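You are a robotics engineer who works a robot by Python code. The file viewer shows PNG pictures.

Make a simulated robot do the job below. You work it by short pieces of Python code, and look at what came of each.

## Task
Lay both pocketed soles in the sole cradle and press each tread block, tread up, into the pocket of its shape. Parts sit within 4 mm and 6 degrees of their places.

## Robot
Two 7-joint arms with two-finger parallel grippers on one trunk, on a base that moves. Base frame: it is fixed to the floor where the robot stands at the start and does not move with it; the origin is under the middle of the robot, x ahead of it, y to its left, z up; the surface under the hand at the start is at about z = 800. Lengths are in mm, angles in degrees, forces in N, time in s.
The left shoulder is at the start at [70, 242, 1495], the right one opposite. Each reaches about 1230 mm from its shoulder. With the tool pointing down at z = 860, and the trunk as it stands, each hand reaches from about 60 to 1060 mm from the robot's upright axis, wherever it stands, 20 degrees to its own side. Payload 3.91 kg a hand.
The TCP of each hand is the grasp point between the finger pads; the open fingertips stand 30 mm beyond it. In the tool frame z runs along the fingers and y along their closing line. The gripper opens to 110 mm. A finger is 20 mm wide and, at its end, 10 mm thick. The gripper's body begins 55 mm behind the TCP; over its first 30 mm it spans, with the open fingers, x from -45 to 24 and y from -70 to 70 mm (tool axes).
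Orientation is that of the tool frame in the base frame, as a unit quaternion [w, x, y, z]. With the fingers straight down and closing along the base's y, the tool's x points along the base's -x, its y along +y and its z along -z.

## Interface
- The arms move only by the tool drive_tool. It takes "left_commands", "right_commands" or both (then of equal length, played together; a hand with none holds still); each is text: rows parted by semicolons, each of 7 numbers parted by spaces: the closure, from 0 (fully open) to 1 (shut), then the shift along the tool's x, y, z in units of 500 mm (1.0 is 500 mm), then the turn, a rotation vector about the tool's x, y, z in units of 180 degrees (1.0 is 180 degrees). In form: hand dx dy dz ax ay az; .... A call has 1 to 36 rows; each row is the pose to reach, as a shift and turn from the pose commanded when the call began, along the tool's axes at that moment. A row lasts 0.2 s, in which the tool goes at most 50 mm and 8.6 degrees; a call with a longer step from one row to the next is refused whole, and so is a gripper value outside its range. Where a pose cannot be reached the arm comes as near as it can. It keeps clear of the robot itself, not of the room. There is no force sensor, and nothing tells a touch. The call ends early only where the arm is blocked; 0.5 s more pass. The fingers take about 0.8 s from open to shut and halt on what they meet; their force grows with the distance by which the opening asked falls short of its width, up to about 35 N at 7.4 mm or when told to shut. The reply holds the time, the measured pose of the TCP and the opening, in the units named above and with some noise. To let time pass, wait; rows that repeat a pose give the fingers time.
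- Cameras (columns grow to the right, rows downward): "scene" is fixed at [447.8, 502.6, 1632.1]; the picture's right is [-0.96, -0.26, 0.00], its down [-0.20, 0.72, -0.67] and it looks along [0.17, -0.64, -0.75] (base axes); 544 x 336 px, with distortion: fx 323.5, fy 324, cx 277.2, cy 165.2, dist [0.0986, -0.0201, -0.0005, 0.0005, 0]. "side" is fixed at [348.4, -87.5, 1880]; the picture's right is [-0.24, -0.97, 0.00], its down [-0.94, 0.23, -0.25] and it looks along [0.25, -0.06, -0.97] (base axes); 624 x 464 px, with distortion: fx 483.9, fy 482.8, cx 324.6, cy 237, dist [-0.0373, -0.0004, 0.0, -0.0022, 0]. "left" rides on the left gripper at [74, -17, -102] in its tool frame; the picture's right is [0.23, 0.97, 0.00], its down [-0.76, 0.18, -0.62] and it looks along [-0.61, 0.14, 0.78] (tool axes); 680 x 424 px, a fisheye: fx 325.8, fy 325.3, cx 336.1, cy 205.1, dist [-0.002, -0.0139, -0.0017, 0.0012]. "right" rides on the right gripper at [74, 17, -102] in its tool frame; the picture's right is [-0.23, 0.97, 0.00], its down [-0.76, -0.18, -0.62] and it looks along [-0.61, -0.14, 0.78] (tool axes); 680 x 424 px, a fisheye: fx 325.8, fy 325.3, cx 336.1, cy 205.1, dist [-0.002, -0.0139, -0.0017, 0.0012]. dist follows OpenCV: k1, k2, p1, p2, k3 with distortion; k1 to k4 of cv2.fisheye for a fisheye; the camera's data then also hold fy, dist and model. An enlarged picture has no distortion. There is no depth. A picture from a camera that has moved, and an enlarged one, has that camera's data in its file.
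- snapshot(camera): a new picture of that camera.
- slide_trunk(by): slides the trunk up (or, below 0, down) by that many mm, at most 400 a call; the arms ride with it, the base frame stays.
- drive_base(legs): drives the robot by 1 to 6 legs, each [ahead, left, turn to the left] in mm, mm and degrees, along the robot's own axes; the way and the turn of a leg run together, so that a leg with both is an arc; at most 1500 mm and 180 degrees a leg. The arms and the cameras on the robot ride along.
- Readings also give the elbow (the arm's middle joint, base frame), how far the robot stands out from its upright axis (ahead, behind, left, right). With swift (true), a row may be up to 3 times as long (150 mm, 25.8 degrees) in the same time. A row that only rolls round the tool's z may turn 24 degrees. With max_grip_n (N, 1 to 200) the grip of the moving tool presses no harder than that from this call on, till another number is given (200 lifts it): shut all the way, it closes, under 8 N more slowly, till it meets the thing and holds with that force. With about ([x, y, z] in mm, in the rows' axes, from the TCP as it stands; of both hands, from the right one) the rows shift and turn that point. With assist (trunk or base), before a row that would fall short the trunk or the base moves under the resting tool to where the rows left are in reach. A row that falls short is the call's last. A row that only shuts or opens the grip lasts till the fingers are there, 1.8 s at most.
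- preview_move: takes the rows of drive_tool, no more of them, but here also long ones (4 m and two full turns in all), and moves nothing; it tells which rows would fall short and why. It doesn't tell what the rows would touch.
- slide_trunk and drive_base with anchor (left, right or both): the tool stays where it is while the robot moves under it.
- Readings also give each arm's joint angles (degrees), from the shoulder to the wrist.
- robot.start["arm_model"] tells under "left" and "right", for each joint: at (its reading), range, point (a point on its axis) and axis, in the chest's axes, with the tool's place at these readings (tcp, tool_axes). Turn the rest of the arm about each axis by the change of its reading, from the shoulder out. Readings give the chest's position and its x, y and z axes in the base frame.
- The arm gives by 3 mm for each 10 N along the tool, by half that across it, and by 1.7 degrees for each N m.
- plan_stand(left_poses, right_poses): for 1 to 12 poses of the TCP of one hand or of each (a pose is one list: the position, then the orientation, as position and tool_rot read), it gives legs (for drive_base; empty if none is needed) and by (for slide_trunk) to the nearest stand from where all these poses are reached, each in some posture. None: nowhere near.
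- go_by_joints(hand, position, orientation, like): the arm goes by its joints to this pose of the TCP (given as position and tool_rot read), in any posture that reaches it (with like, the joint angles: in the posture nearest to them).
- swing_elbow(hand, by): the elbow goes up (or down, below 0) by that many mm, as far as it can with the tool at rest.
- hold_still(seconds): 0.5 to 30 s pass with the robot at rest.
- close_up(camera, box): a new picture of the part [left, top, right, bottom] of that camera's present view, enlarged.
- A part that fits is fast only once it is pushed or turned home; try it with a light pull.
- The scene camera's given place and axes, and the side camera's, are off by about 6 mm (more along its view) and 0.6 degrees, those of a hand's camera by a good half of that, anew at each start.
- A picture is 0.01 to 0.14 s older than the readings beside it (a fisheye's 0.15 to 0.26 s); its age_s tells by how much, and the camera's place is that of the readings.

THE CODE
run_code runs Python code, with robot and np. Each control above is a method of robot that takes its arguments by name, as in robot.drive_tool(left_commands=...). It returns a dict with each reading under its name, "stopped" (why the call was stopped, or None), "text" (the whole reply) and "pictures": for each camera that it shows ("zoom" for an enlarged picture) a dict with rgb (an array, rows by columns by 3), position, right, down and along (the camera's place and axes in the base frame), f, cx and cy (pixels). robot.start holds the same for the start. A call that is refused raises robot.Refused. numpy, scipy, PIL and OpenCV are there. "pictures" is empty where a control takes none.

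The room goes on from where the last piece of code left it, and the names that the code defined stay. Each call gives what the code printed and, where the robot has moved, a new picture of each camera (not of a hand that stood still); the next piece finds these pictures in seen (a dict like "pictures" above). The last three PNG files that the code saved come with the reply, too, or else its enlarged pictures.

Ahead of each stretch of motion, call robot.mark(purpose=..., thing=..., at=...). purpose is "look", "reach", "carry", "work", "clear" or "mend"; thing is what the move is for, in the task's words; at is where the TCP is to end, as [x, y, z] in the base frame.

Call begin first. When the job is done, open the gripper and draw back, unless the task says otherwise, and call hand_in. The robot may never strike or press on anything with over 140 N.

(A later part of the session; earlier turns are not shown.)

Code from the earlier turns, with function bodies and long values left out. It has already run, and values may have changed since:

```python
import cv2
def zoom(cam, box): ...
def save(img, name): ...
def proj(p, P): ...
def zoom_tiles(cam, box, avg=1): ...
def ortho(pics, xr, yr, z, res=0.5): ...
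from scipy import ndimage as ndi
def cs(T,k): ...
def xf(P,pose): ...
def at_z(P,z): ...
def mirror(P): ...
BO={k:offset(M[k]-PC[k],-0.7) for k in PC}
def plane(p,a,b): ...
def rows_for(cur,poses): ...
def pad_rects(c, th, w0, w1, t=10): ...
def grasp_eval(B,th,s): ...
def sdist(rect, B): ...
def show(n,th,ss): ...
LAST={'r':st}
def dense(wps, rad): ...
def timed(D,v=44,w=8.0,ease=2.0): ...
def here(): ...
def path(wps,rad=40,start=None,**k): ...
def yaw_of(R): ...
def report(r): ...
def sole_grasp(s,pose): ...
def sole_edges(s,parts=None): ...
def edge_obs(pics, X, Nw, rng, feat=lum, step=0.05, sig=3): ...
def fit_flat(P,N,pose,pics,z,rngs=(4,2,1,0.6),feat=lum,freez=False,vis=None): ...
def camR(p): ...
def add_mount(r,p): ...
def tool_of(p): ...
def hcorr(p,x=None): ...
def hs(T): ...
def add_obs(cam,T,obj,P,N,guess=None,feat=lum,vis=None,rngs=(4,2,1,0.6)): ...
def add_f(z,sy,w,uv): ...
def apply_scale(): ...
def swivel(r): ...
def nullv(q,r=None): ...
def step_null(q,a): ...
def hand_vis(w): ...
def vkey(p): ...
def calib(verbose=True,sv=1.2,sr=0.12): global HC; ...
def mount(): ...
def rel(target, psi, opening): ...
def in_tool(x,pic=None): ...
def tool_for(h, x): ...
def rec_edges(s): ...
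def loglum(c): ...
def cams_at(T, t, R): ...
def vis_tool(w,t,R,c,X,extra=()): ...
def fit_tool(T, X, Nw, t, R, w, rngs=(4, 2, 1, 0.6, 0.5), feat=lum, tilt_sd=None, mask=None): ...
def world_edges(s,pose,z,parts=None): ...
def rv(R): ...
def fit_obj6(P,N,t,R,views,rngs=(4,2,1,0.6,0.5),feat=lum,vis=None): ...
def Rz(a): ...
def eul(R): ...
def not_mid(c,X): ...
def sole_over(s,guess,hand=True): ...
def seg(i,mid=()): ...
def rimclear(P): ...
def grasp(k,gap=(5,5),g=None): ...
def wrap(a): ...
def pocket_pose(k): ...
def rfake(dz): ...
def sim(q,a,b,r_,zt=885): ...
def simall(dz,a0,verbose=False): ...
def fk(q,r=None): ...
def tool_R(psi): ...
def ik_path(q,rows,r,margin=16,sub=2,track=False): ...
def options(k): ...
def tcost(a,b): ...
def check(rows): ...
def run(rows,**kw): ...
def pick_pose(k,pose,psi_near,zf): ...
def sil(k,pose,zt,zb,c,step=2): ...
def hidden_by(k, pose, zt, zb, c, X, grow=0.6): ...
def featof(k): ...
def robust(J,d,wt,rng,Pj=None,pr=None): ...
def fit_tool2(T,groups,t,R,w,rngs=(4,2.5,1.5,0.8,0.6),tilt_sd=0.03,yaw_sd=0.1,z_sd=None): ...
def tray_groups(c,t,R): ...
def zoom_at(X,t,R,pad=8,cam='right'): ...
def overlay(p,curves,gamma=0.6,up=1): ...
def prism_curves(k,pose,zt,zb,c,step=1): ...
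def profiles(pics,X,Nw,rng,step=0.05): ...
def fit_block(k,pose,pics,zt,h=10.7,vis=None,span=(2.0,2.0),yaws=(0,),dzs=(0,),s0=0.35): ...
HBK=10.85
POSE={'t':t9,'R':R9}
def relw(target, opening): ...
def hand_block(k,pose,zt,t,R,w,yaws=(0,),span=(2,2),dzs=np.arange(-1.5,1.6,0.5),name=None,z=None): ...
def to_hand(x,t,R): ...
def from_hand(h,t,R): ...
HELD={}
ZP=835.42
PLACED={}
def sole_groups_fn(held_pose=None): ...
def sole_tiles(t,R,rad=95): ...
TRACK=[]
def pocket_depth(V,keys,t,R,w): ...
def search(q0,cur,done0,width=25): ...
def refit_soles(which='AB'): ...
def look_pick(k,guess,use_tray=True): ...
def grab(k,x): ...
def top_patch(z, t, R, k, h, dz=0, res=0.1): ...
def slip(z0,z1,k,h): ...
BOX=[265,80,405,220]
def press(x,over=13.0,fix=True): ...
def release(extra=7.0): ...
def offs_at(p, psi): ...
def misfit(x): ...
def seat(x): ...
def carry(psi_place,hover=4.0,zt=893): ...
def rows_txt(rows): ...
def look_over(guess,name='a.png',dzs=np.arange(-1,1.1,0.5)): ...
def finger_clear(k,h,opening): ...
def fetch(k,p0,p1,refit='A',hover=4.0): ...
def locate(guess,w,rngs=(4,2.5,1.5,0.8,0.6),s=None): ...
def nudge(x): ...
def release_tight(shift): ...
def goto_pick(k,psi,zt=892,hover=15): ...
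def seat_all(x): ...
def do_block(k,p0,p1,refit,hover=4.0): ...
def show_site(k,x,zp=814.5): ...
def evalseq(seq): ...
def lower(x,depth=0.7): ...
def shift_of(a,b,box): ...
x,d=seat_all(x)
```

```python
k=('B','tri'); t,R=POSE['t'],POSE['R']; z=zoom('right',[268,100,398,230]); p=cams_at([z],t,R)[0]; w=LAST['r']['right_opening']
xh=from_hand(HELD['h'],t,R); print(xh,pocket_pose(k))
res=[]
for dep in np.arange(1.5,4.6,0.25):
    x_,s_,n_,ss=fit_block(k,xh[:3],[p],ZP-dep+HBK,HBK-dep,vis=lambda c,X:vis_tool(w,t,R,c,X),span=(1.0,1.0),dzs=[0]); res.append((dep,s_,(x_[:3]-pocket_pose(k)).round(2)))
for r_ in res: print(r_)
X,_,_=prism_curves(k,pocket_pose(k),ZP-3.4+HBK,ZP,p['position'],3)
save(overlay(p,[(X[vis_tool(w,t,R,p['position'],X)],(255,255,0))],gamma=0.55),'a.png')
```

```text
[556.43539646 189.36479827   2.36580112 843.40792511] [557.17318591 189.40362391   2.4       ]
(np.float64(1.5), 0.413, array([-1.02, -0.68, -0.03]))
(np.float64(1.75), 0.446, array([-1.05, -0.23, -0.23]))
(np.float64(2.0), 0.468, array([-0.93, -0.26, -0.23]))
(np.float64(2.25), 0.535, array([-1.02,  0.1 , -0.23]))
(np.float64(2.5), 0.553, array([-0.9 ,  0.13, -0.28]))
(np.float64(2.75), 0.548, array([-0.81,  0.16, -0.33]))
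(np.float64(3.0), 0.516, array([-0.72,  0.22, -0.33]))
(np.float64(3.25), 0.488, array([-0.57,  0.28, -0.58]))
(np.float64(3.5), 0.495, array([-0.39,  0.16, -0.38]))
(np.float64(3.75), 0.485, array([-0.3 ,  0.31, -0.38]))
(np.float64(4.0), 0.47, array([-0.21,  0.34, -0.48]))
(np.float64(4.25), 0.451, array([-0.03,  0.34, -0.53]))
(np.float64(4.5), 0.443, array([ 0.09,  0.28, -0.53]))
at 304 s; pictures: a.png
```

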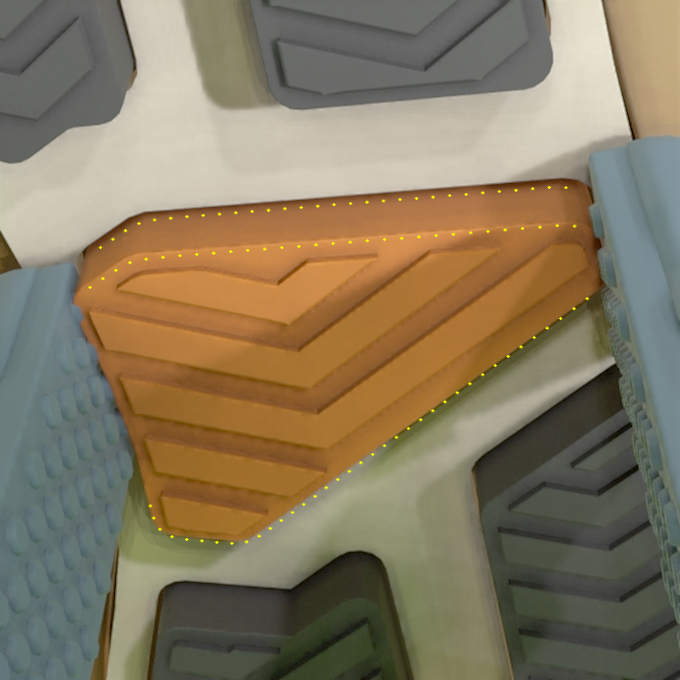

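```python
h=here(); u=h+[0.9,0,-2.0,0,0]; z0=zoom('right',BOX)
robot.mark(purpose='work',thing='tread block',at=[u[0],u[1],868.0])
run([h+[0.9,0,-0.5,0,0],u],max_grip_n=35)
w=LAST['r']['right_opening']; t,R=locate(POSE['t'],w); z1=zoom('right',BOX); print(slip(z0,z1,k,HELD['h']))
z=zoom('right',[268,100,398,230]); p=cams_at([z],t,R)[0]
xh=from_hand(HELD['h'],t,R); print(xh,pocket_pose(k),'depth',ZP-(xh[3]-HBK))
for dep in np.arange(2,4.3,0.25):
    x_,s_,n_,ss=fit_block(k,xh[:3],[p],ZP-dep+HBK,HBK-dep,vis=lambda c,X:vis_tool(w,t,R,c,X),span=(1.0,1.0),dzs=[0]); print(dep,s_,(x_[:3]-pocket_pose(k)).round(2))
X,_,_=prism_curves(k,pocket_pose(k),ZP-3.4+HBK,ZP,p['position'],3)
save(overlay(p,[(X[vis_tool(w,t,R,p['position'],X)],(255,255,0))],gamma=0.55),'a.png')
```

```text
t 305.0 tcp [554.27 195.53 864.24] err [-2.75  1.27  8.97] rot [-0.15  0.13  0.1 ] open 45.5 elbow [374.0, -273.7, 1051.0] swivel 47 joints [33.6, 13.8, -72.4, 97.1, 35.9, -94.5, 70.1]
tool [554.07 194.21 867.77] [-0.15  0.13  1.77] (102, 102, 0.03) both soles [-0.09 -0.01 -0.1 ] (191, 194, 0.077) minus cmd [-2.94 -0.05 12.49] 0.08
(np.float64(0.19999999999999973), np.float64(0.9053578465436521))
[556.62417576 189.38356954   2.45724688 843.01668039] [557.17318591 189.40362391   2.4       ] depth 3.253319613286635
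2.0 0.471 [-0.95 -0.3  -0.29]
2.25 0.532 [-1.04  0.09 -0.29]
2.5 0.548 [-0.95  0.18 -0.29]
2.75 0.541 [-0.83  0.15 -0.34]
3.0 0.51 [-0.74  0.18 -0.39]
3.25 0.484 [-0.56  0.12 -0.44]
3.5 0.492 [-0.41  0.15 -0.39]
3.75 0.483 [-0.32  0.12 -0.54]
4.0 0.468 [-0.23  0.33 -0.54]
4.25 0.452 [-0.08  0.3  -0.54]
at 305 s; pictures: scene, side, a.png
```

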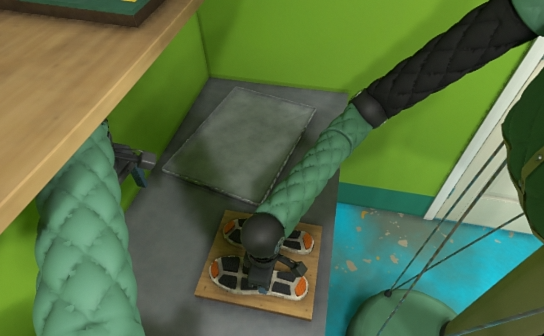

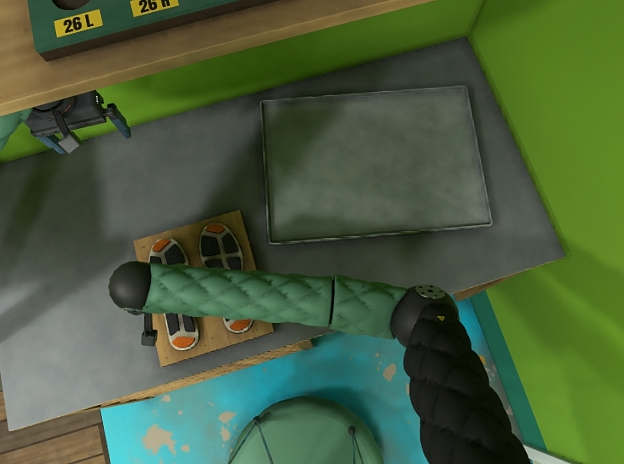

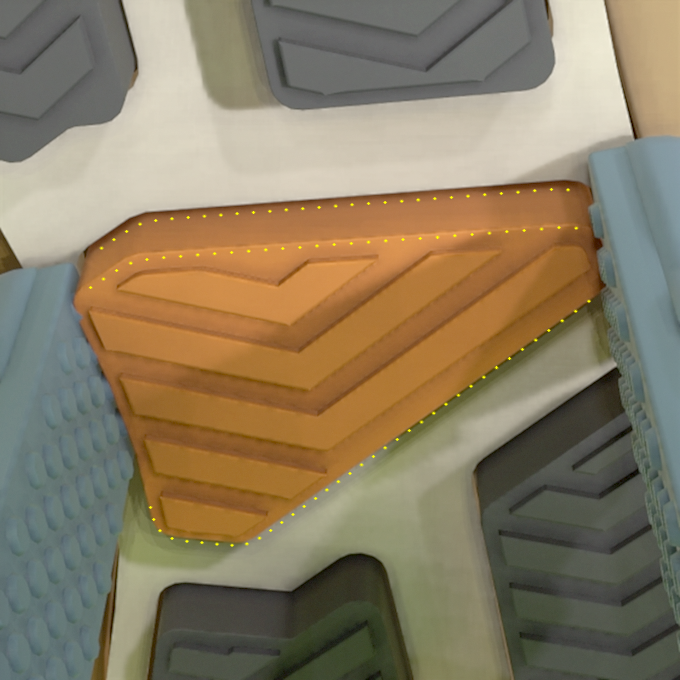

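```python
t_old=POSE['t'].copy(); R_old=POSE['R'].copy(); BX=[190,20,450,280]; z0=zoom('right',BX)
h=here(); a=h.copy(); a[0]-=1.3; a[2]=867.0; u=a.copy(); u[2]=871.3
robot.mark(purpose='work',thing='tread block',at=u[:3].tolist())
run([a,u,u])
z1=zoom('right',BX); nT=len(TRACK); w=LAST['r']['right_opening']
tA,RA=locate(t_old+[0,0,1],w,s='A'); tB,RB=locate(t_old+[0,0,1],w,s='B'); del TRACK[nT:]
save((np.hstack([z0['rgb'],z1['rgb']])/255)**0.55*255,'a.png')
z=zoom('right',[268,100,398,230]); p=cams_at([z],tB,RB)[0]
X,_,_=prism_curves(k,pocket_pose(k),ZP-3.4+HBK,ZP,p['position'],3)
save(overlay(p,[(X[vis_tool(w,tB,RB,p['position'],X)],(255,255,0))],gamma=0.55),'b.png')
```

```text
t 306.0 tcp [554.54 195.17 868.87] err [-1.18  0.91 -2.43] rot [ 0.09 -0.02  0.11] open 45.4 elbow [371.2, -276.7, 1047.3] swivel 46 joints [33.4, 14.1, -72.3, 98.2, 35.7, -94.8, 70.4]
tool [558.39 191.38 861.83] [ 0.09 -0.02  1.8 ] (54, 62, 0.065) both soles [-2.96  2.77  3.18] (117, 137, 0.075) minus cmd [ 2.68 -2.88 -9.47] 0.11
tool [554.33 193.98 867.01] [ 0.09 -0.02  1.82] (100, 100, 0.04) both soles [ 1.11  0.17 -2.02] (115, 137, 0.067) minus cmd [-1.39 -0.28 -4.29] 0.13
at 306 s; pictures: scene, right, side, a.png, b.png
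```

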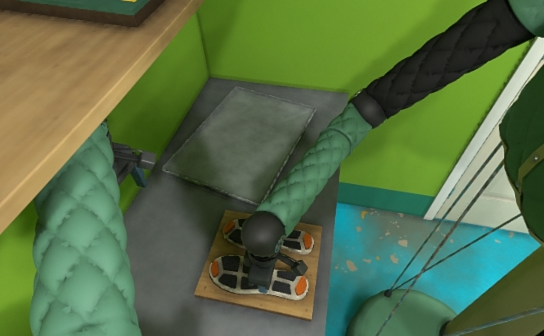

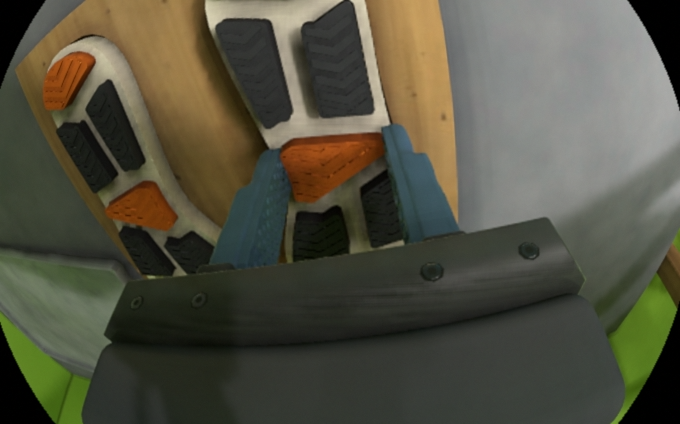

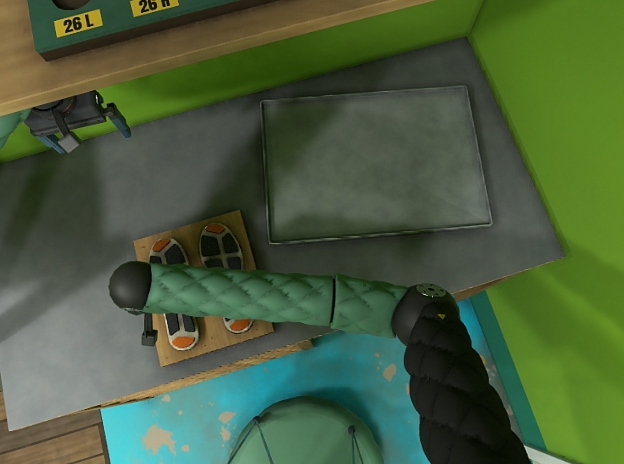

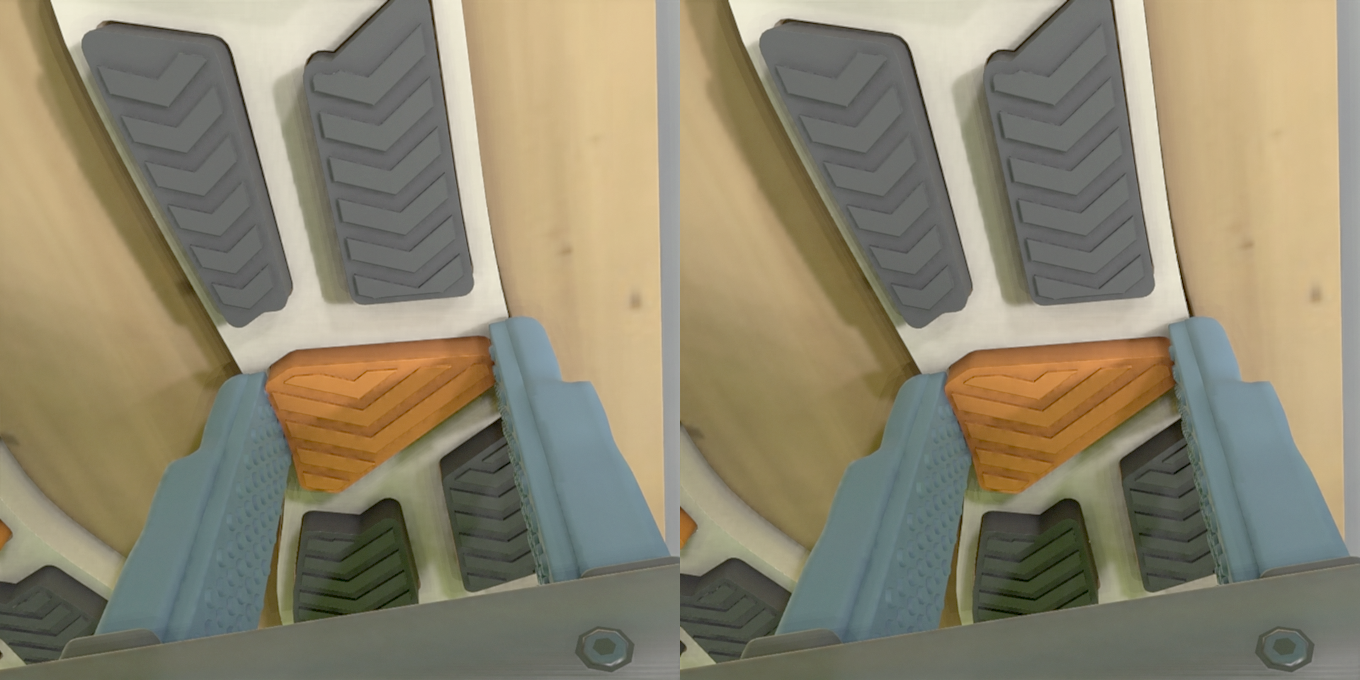

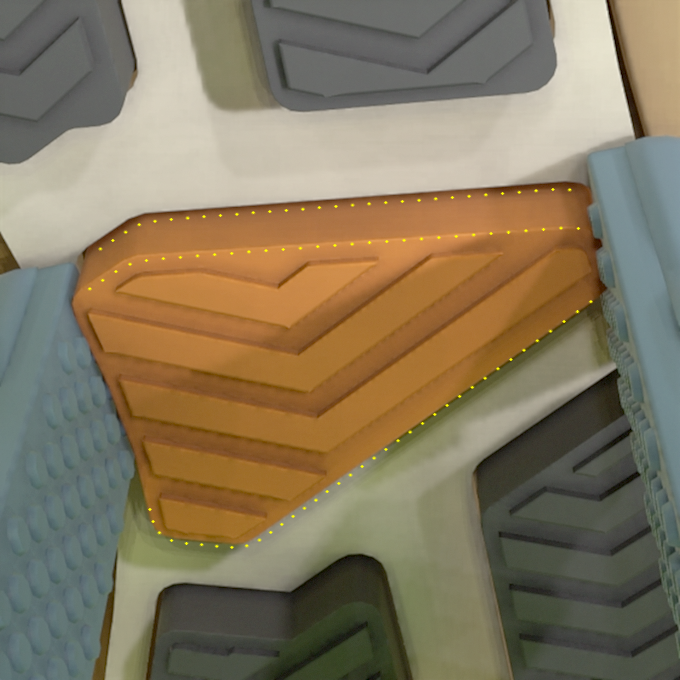

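```python
POSE.update(t=t_old,R=R_old)
HELD['defl']=-3.9; release(5.0)
h=here()
for end in ([520,-100,1020],[540,-90,1000],[560,-100,1000]):
    rows=path([[h[0],h[1],900,h[3],h[4]],end+[h[3],110]],rad=[18],ease=2.0); print(end,len(rows)); check(rows)
    print(robot.preview_move(right_commands=rows_txt(rows))['text'][:200])
print(rows[:8].round(1))
z=zoom('right',[190,20,450,280]); save((z['rgb']/255)**0.55*255,'a.png')
```

```text
t 306.9 tcp [555.81 194.47 863.68] err [ 0.1   0.22 -3.12] rot [-0.08 -0.07  0.04] open 51.3 elbow [370.6, -274.8, 1051.4] swivel 46 joints [33.3, 14.1, -72.3, 97.8, 35.5, -94.5, 70.2]
[520, -100, 1020] 10
predicted elbow y min -550, z max 1177, end [ 301. -550. 1177.] j7 67..71
every row is in reach
[540, -90, 1000] 10
predicted elbow y min -532, z max 1158, end [ 304. -532. 1158.] j7 64..71
every row is in reach
[560, -100, 1000] 10
predicted elbow y min -533, z max 1161, end [ 307. -533. 1161.] j7 62..71
every row is in reach
[[555.7 194.3 877.4   1.7  52.1]
 [555.9 181.2 904.1   1.7  54.6]
 [556.5 141.1 918.1   1.7  62.5]
 [557.1 100.9 931.7   1.7  70.4]
 [557.7  60.8 945.4   1.7  78.4]
 [558.2  20.6 959.    1.7  86.3]
 [558.8 -19.6 972.7   1.7  94.2]
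 [559.4 -59.8 986.3   1.7 102.1]]
at 307 s; pictures: scene, right, side, a.png
```

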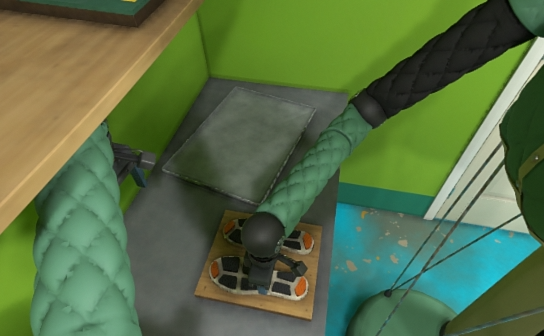

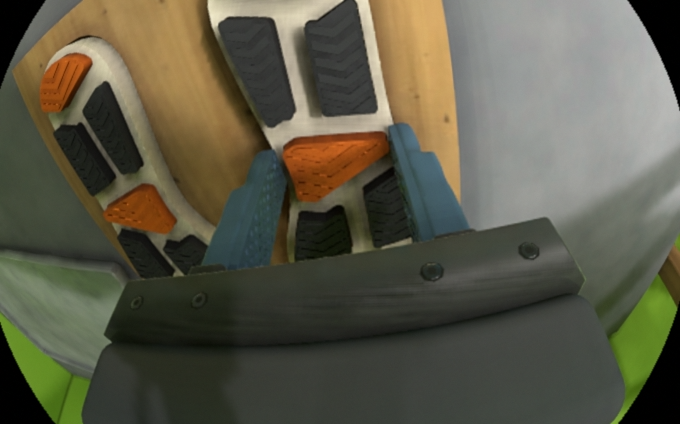

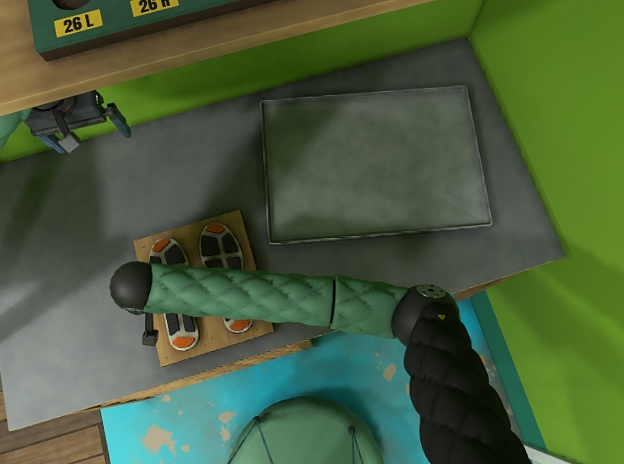

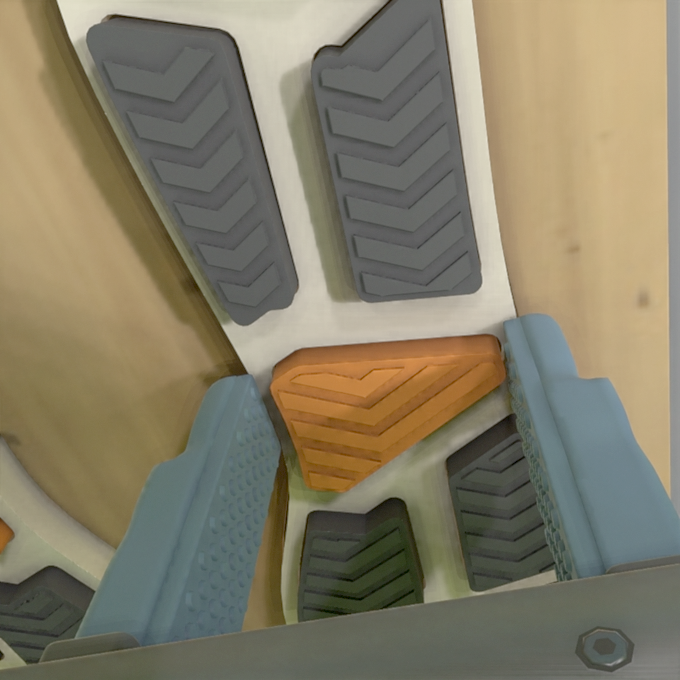

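```python
h=here(); end=[525,-90,985]
robot.mark(purpose='clear',thing='tread block',at=end)
a=h+[0,0.7,5,0,0]
rows=np.vstack([a,path([[a[0],a[1],902,h[3],h[4]],end+[h[3],110]],rad=[18],ease=2.0,start=a)])
run(rows)
TS=zoom_tiles('side',[130,200,280,370]); TC=zoom_tiles('scene',[190,205,330,325])
xr,yr=(430,740),(10,260)
save(np.hstack([(ortho(cs(TS,'side'),xr,yr,ZP+7,0.35)/255)**0.6*255,(ortho(cs(TC,'scene'),xr,yr,ZP+7,0.35)/255)**0.6*255]),'a.png')
```

```text
predicted elbow y min -534, z max 1153, end [ 293. -534. 1153.] j7 65..71
t 310.0 tcp [525.24 -89.55 983.71] err [ 0.24  0.45 -1.29] rot [-0.08 -0.25  0.09] open 107.5 elbow [296.7, -538.3, 1147.0] swivel 64 joints [31.1, 44.9, -61.7, 124.8, 47.5, -96.1, 65.0]
at 310 s; pictures: scene, right, side, a.png
```

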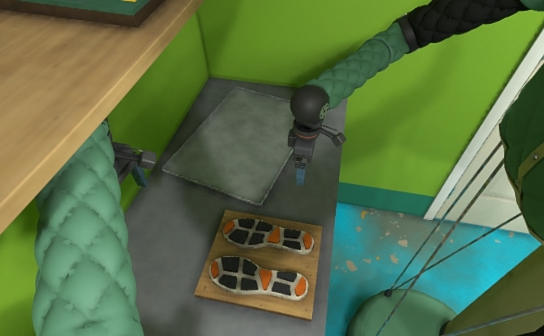

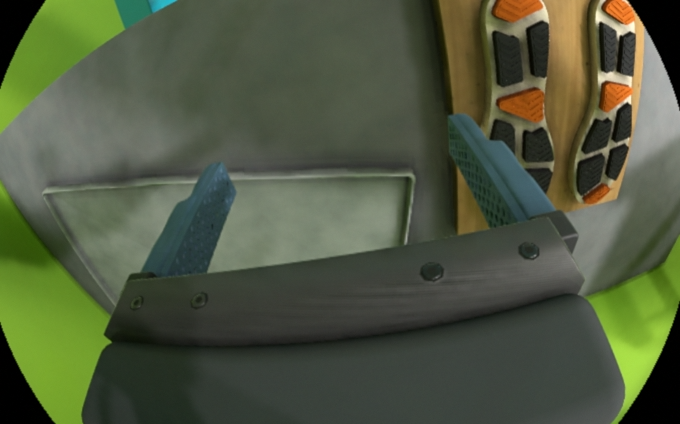

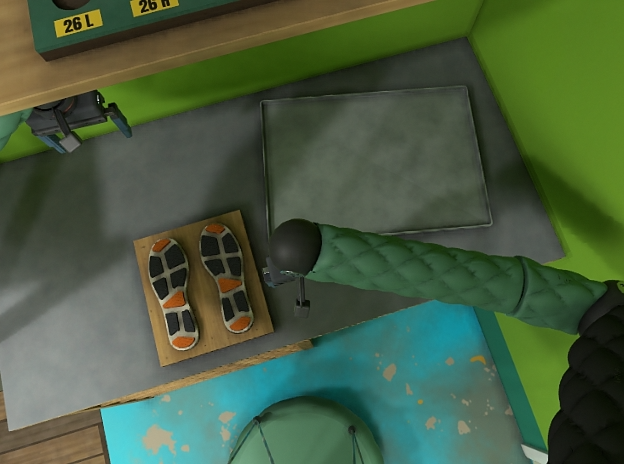

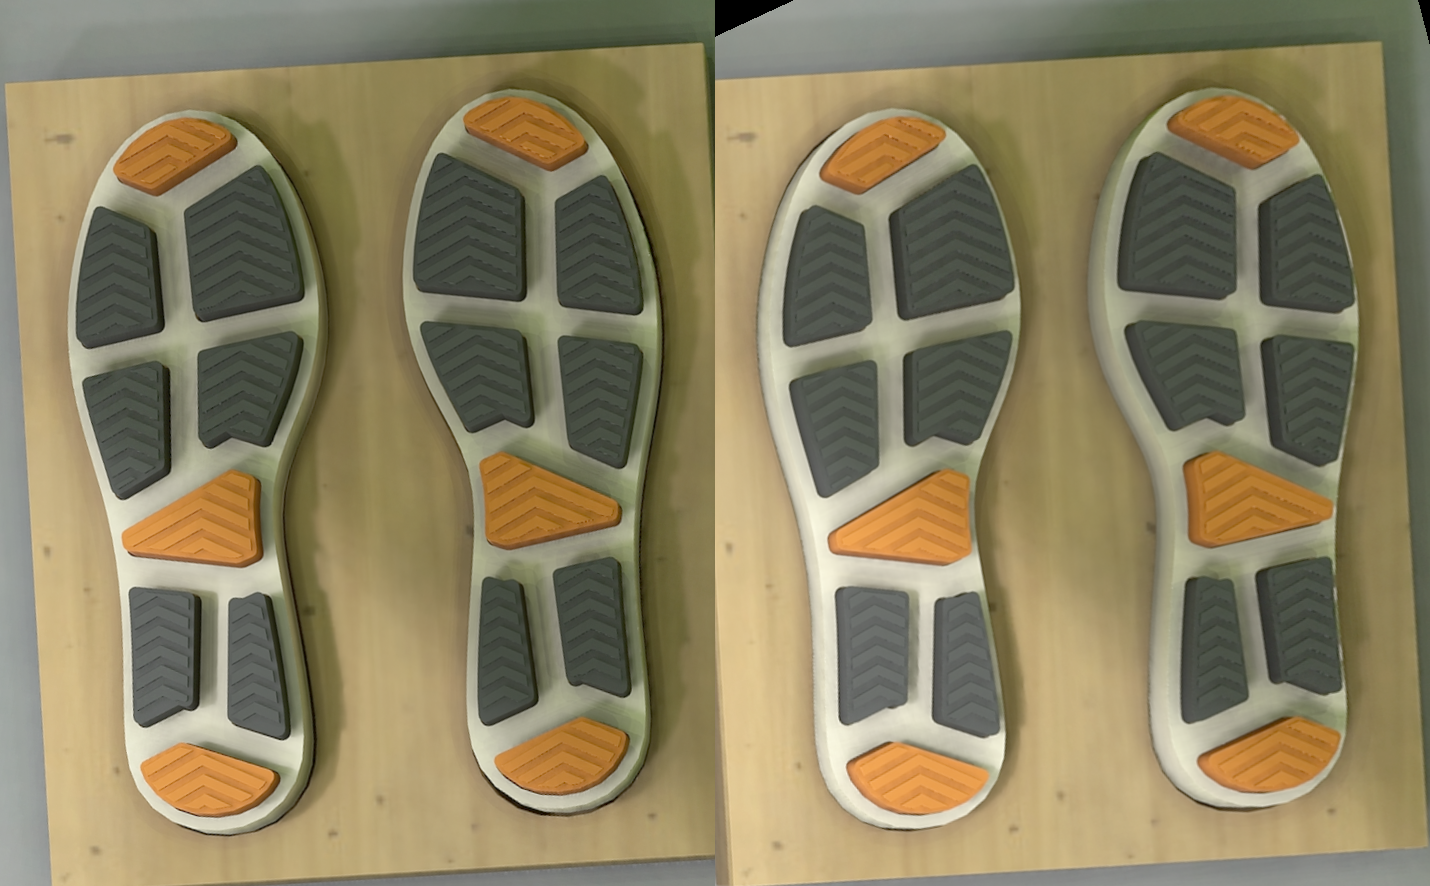

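```python
refit_soles('AB')
S_=cs(TS,'side'); C_=cs(TC,'scene')
def best_pic(T,P):
    def mg(p):
        uv=proj(p,P); H,W=p['rgb'].shape[:2]; return min(uv[:,0].min(),uv[:,1].min(),W-uv[:,0].max(),H-uv[:,1].max())
    return max(T,key=mg)
rowsH=[]
for k_ in sorted(PLACED):
    pp=pocket_pose(k_); P=xf(BO[k_],pp); out=[]
    # top outline from both cameras: the height at which they agree
    zt=ZP-3.4+HBK; xs=[]
    for T in (S_,C_):
        p=best_pic(T,at_z(P,zt)); c=p['position']
        X,Nw,sil=prism_curves(k_,pp,zt,ZP,c); X,Nw=X[:len(P)],Nw[:len(P)]; sil=sil[:len(P)]
        ts,g,ok=profiles([p],X,Nw,2.5); m=ok&sil
        a=np.arange(-2,2.01,0.05); Gx,Gy=np.meshgrid(a,a,indexing='ij'); base=Gx.ravel()[:,None]*Nw[m,0]+Gy.ravel()[:,None]*Nw[m,1]
        idx=np.clip(np.rint((base-ts[0])/0.05).astype(int),0,len(ts)-1); sc=(g/(g+0.6))[m]; s=sc[np.arange(m.sum()),idx].mean(1); j=s.argmax()
        xs.append((np.array([Gx.ravel()[j],Gy.ravel()[j]]),(pp[:2]-c[:2])/(c[2]-zt)))
    dv=xs[1][1]-xs[0][1]; dz=(xs[1][0]-xs[0][0])@dv/(dv@dv); off=xs[0][0]-dz*xs[0][1]
    # texture of the tread
    xr=(P[:,0].min()-3,P[:,0].max()+3); yr=(P[:,1].min()-3,P[:,1].max()+3); zs=np.arange(zt-3,zt+5,0.1); sc=[]
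    for z_ in zs:
        a=ortho([best_pic(S_,at_z(P,zt))],xr,yr,z_,0.25).mean(2); b=ortho([best_pic(C_,at_z(P,zt))],xr,yr,z_,0.25).mean(2)
        m=np.zeros(a.shape,np.uint8); cv2.fillPoly(m,[np.round(np.stack([(yr[1]-P[:,1])/0.25,(xr[1]-P[:,0])/0.25],1)).astype(np.int32)],1); m=ndi.distance_transform_edt(m)>9
        a=ndi.gaussian_filter(a,1.5)-ndi.gaussian_filter(a,6); b=ndi.gaussian_filter(b,1.5)-ndi.gaussian_filter(b,6); sc.append(np.corrcoef(a[m],b[m])[0,1])
    rowsH.append((k_,pp,dz,zs[np.argmax(sc)]-zt))
    print(k_,'edge dz %.2f'%dz,'offset',off.round(2),'tread dz %.2f (ncc %.2f)'%(zs[np.argmax(sc)]-zt,max(sc)))
TR=zoom('right',[470,0,650,215]); save((TR['rgb']/255)**0.6*255,'a.png')
```

```text
sole A [591.17  71.79 835.3 ] [0.26 0.08 4.14] (360, 525, 0.1) change [0.01 0.   0.  ]
sole B [583.84 193.17 835.14] [-0.89  0.17  2.42] (420, 578, 0.098) change [0.15 0.15 0.02]
('A', 'big') edge dz -0.59 offset [-0.27  0.06] tread dz 0.60 (ncc 0.55)
('A', 'fore') edge dz -0.58 offset [-0.23  0.23] tread dz 0.20 (ncc 0.53)
('A', 'heel') edge dz -1.06 offset [0.58 0.15] tread dz 0.80 (ncc 0.62)
('A', 'notch') edge dz -0.17 offset [-0.16  0.13] tread dz 0.60 (ncc 0.62)
('A', 'rect') edge dz -0.69 offset [0.42 0.15] tread dz 0.30 (ncc 0.57)
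('A', 'thin') edge dz -0.77 offset [0.27 0.08] tread dz -0.10 (ncc 0.34)
('A', 'toe') edge dz -0.86 offset [-0.16  0.14] tread dz 1.20 (ncc 0.72)
('A', 'trap') edge dz -0.58 offset [0.04 0.23] tread dz 0.20 (ncc 0.53)
('A', 'tri') edge dz 1.30 offset [-0.12 -0.25] tread dz 1.00 (ncc 0.80)
('B', 'big') edge dz -0.77 offset [-0.37 -0.55] tread dz 0.10 (ncc 0.50)
('B', 'fore') edge dz -0.79 offset [-0.63 -0.37] tread dz -0.40 (ncc 0.44)
('B', 'heel') edge dz -0.74 offset [ 0.03 -0.1 ] tread dz 0.90 (ncc 0.67)
('B', 'notch') edge dz -0.63 offset [-0.54 -0.19] tread dz 0.20 (ncc 0.60)
('B', 'rect') edge dz -0.66 offset [-0.2  -0.21] tread dz 0.00 (ncc 0.50)
('B', 'thin') edge dz 2.23 offset [-0.69 -0.86] tread dz 0.20 (ncc 0.52)
('B', 'toe') edge dz -0.54 offset [-0.77 -0.35] tread dz 0.60 (ncc 0.54)
('B', 'trap') edge dz -0.63 offset [-0.35 -0.27] tread dz -0.10 (ncc 0.46)
('B', 'tri') edge dz -0.68 offset [-0.16 -0.17] tread dz 1.00 (ncc 0.77)
at 310 s; pictures: a.png
```

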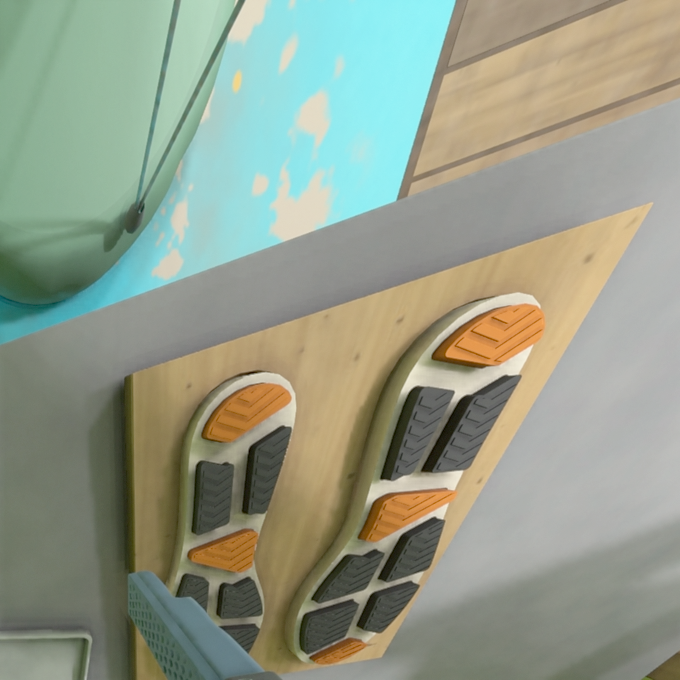

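```python
t,R=tool_of(LAST['pic']); ims=[]
for k_,nb in ((('A','tri'),[('A','rect'),('A','thin')]),(('B','thin'),[('B','rect'),('B','tri')])):
    zt=ZP-3.4+HBK; Ms=[k_]+nb
    z=zoom_at(np.vstack([at_z(xf(BO[m],pocket_pose(m)),zz) for m in Ms for zz in (zt,ZP)]),t,R,8); p=cams_at([z],t,R)[0]
    # take out the camera's offset by the two neighbours
    offs=[]
    for m in Ms:
        x_,s_,n_,ss=fit_block(m,pocket_pose(m),[p],zt,zt-ZP+0.5,span=(4.0,0.4),dzs=[0]); offs.append(x_[:2]-pocket_pose(m)[:2]); print(m,'apparent offset',offs[-1].round(2),s_)
    o=np.r_[np.mean(offs[1:],0),0]; C=[]
    for m in Ms:
        X,_,_=prism_curves(m,pocket_pose(m)+o,zt,ZP,p['position'],4); C.append((X,(255,255,0)))
    ims.append(overlay(p,C,gamma=0.6))
H_=max(i.shape[0] for i in ims); save(np.hstack([np.pad(i,((0,H_-i.shape[0]),(0,0),(0,0))) for i in ims]),'a.png')
print(LAST['r']['left_opening'] if 'left_opening' in LAST['r'] else [k for k in LAST['r'] if 'left' in k])
```

```text
('A', 'tri') apparent offset [-0.13  0.62] 0.474
('A', 'rect') apparent offset [0.32 0.83] 0.535
('A', 'thin') apparent offset [0.44 0.53] 0.543
('B', 'thin') apparent offset [-0.01 -0.07] 0.395
('B', 'rect') apparent offset [-0.16 -0.37] 0.41
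('B', 'tri') apparent offset [-0.7  -0.19] 0.381
110.1
at 310 s; pictures: a.png
```

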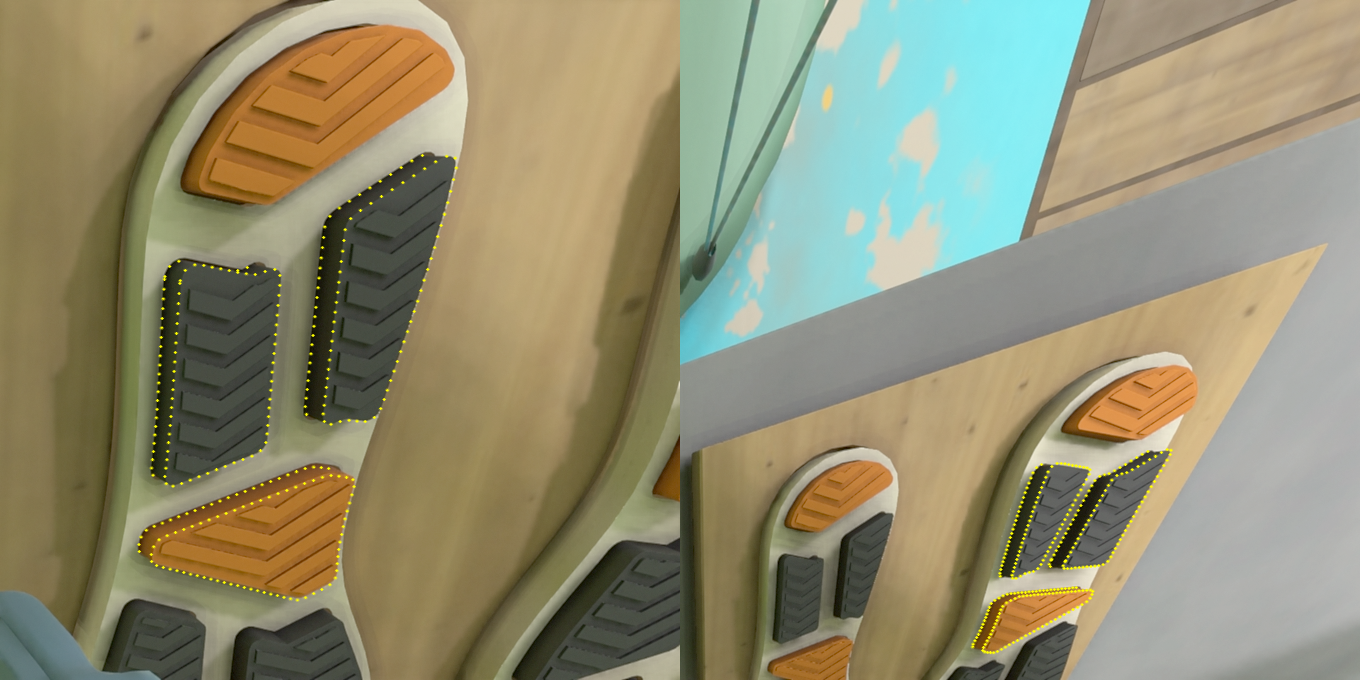

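Request:
hand_in()

```text
Handed in.
```

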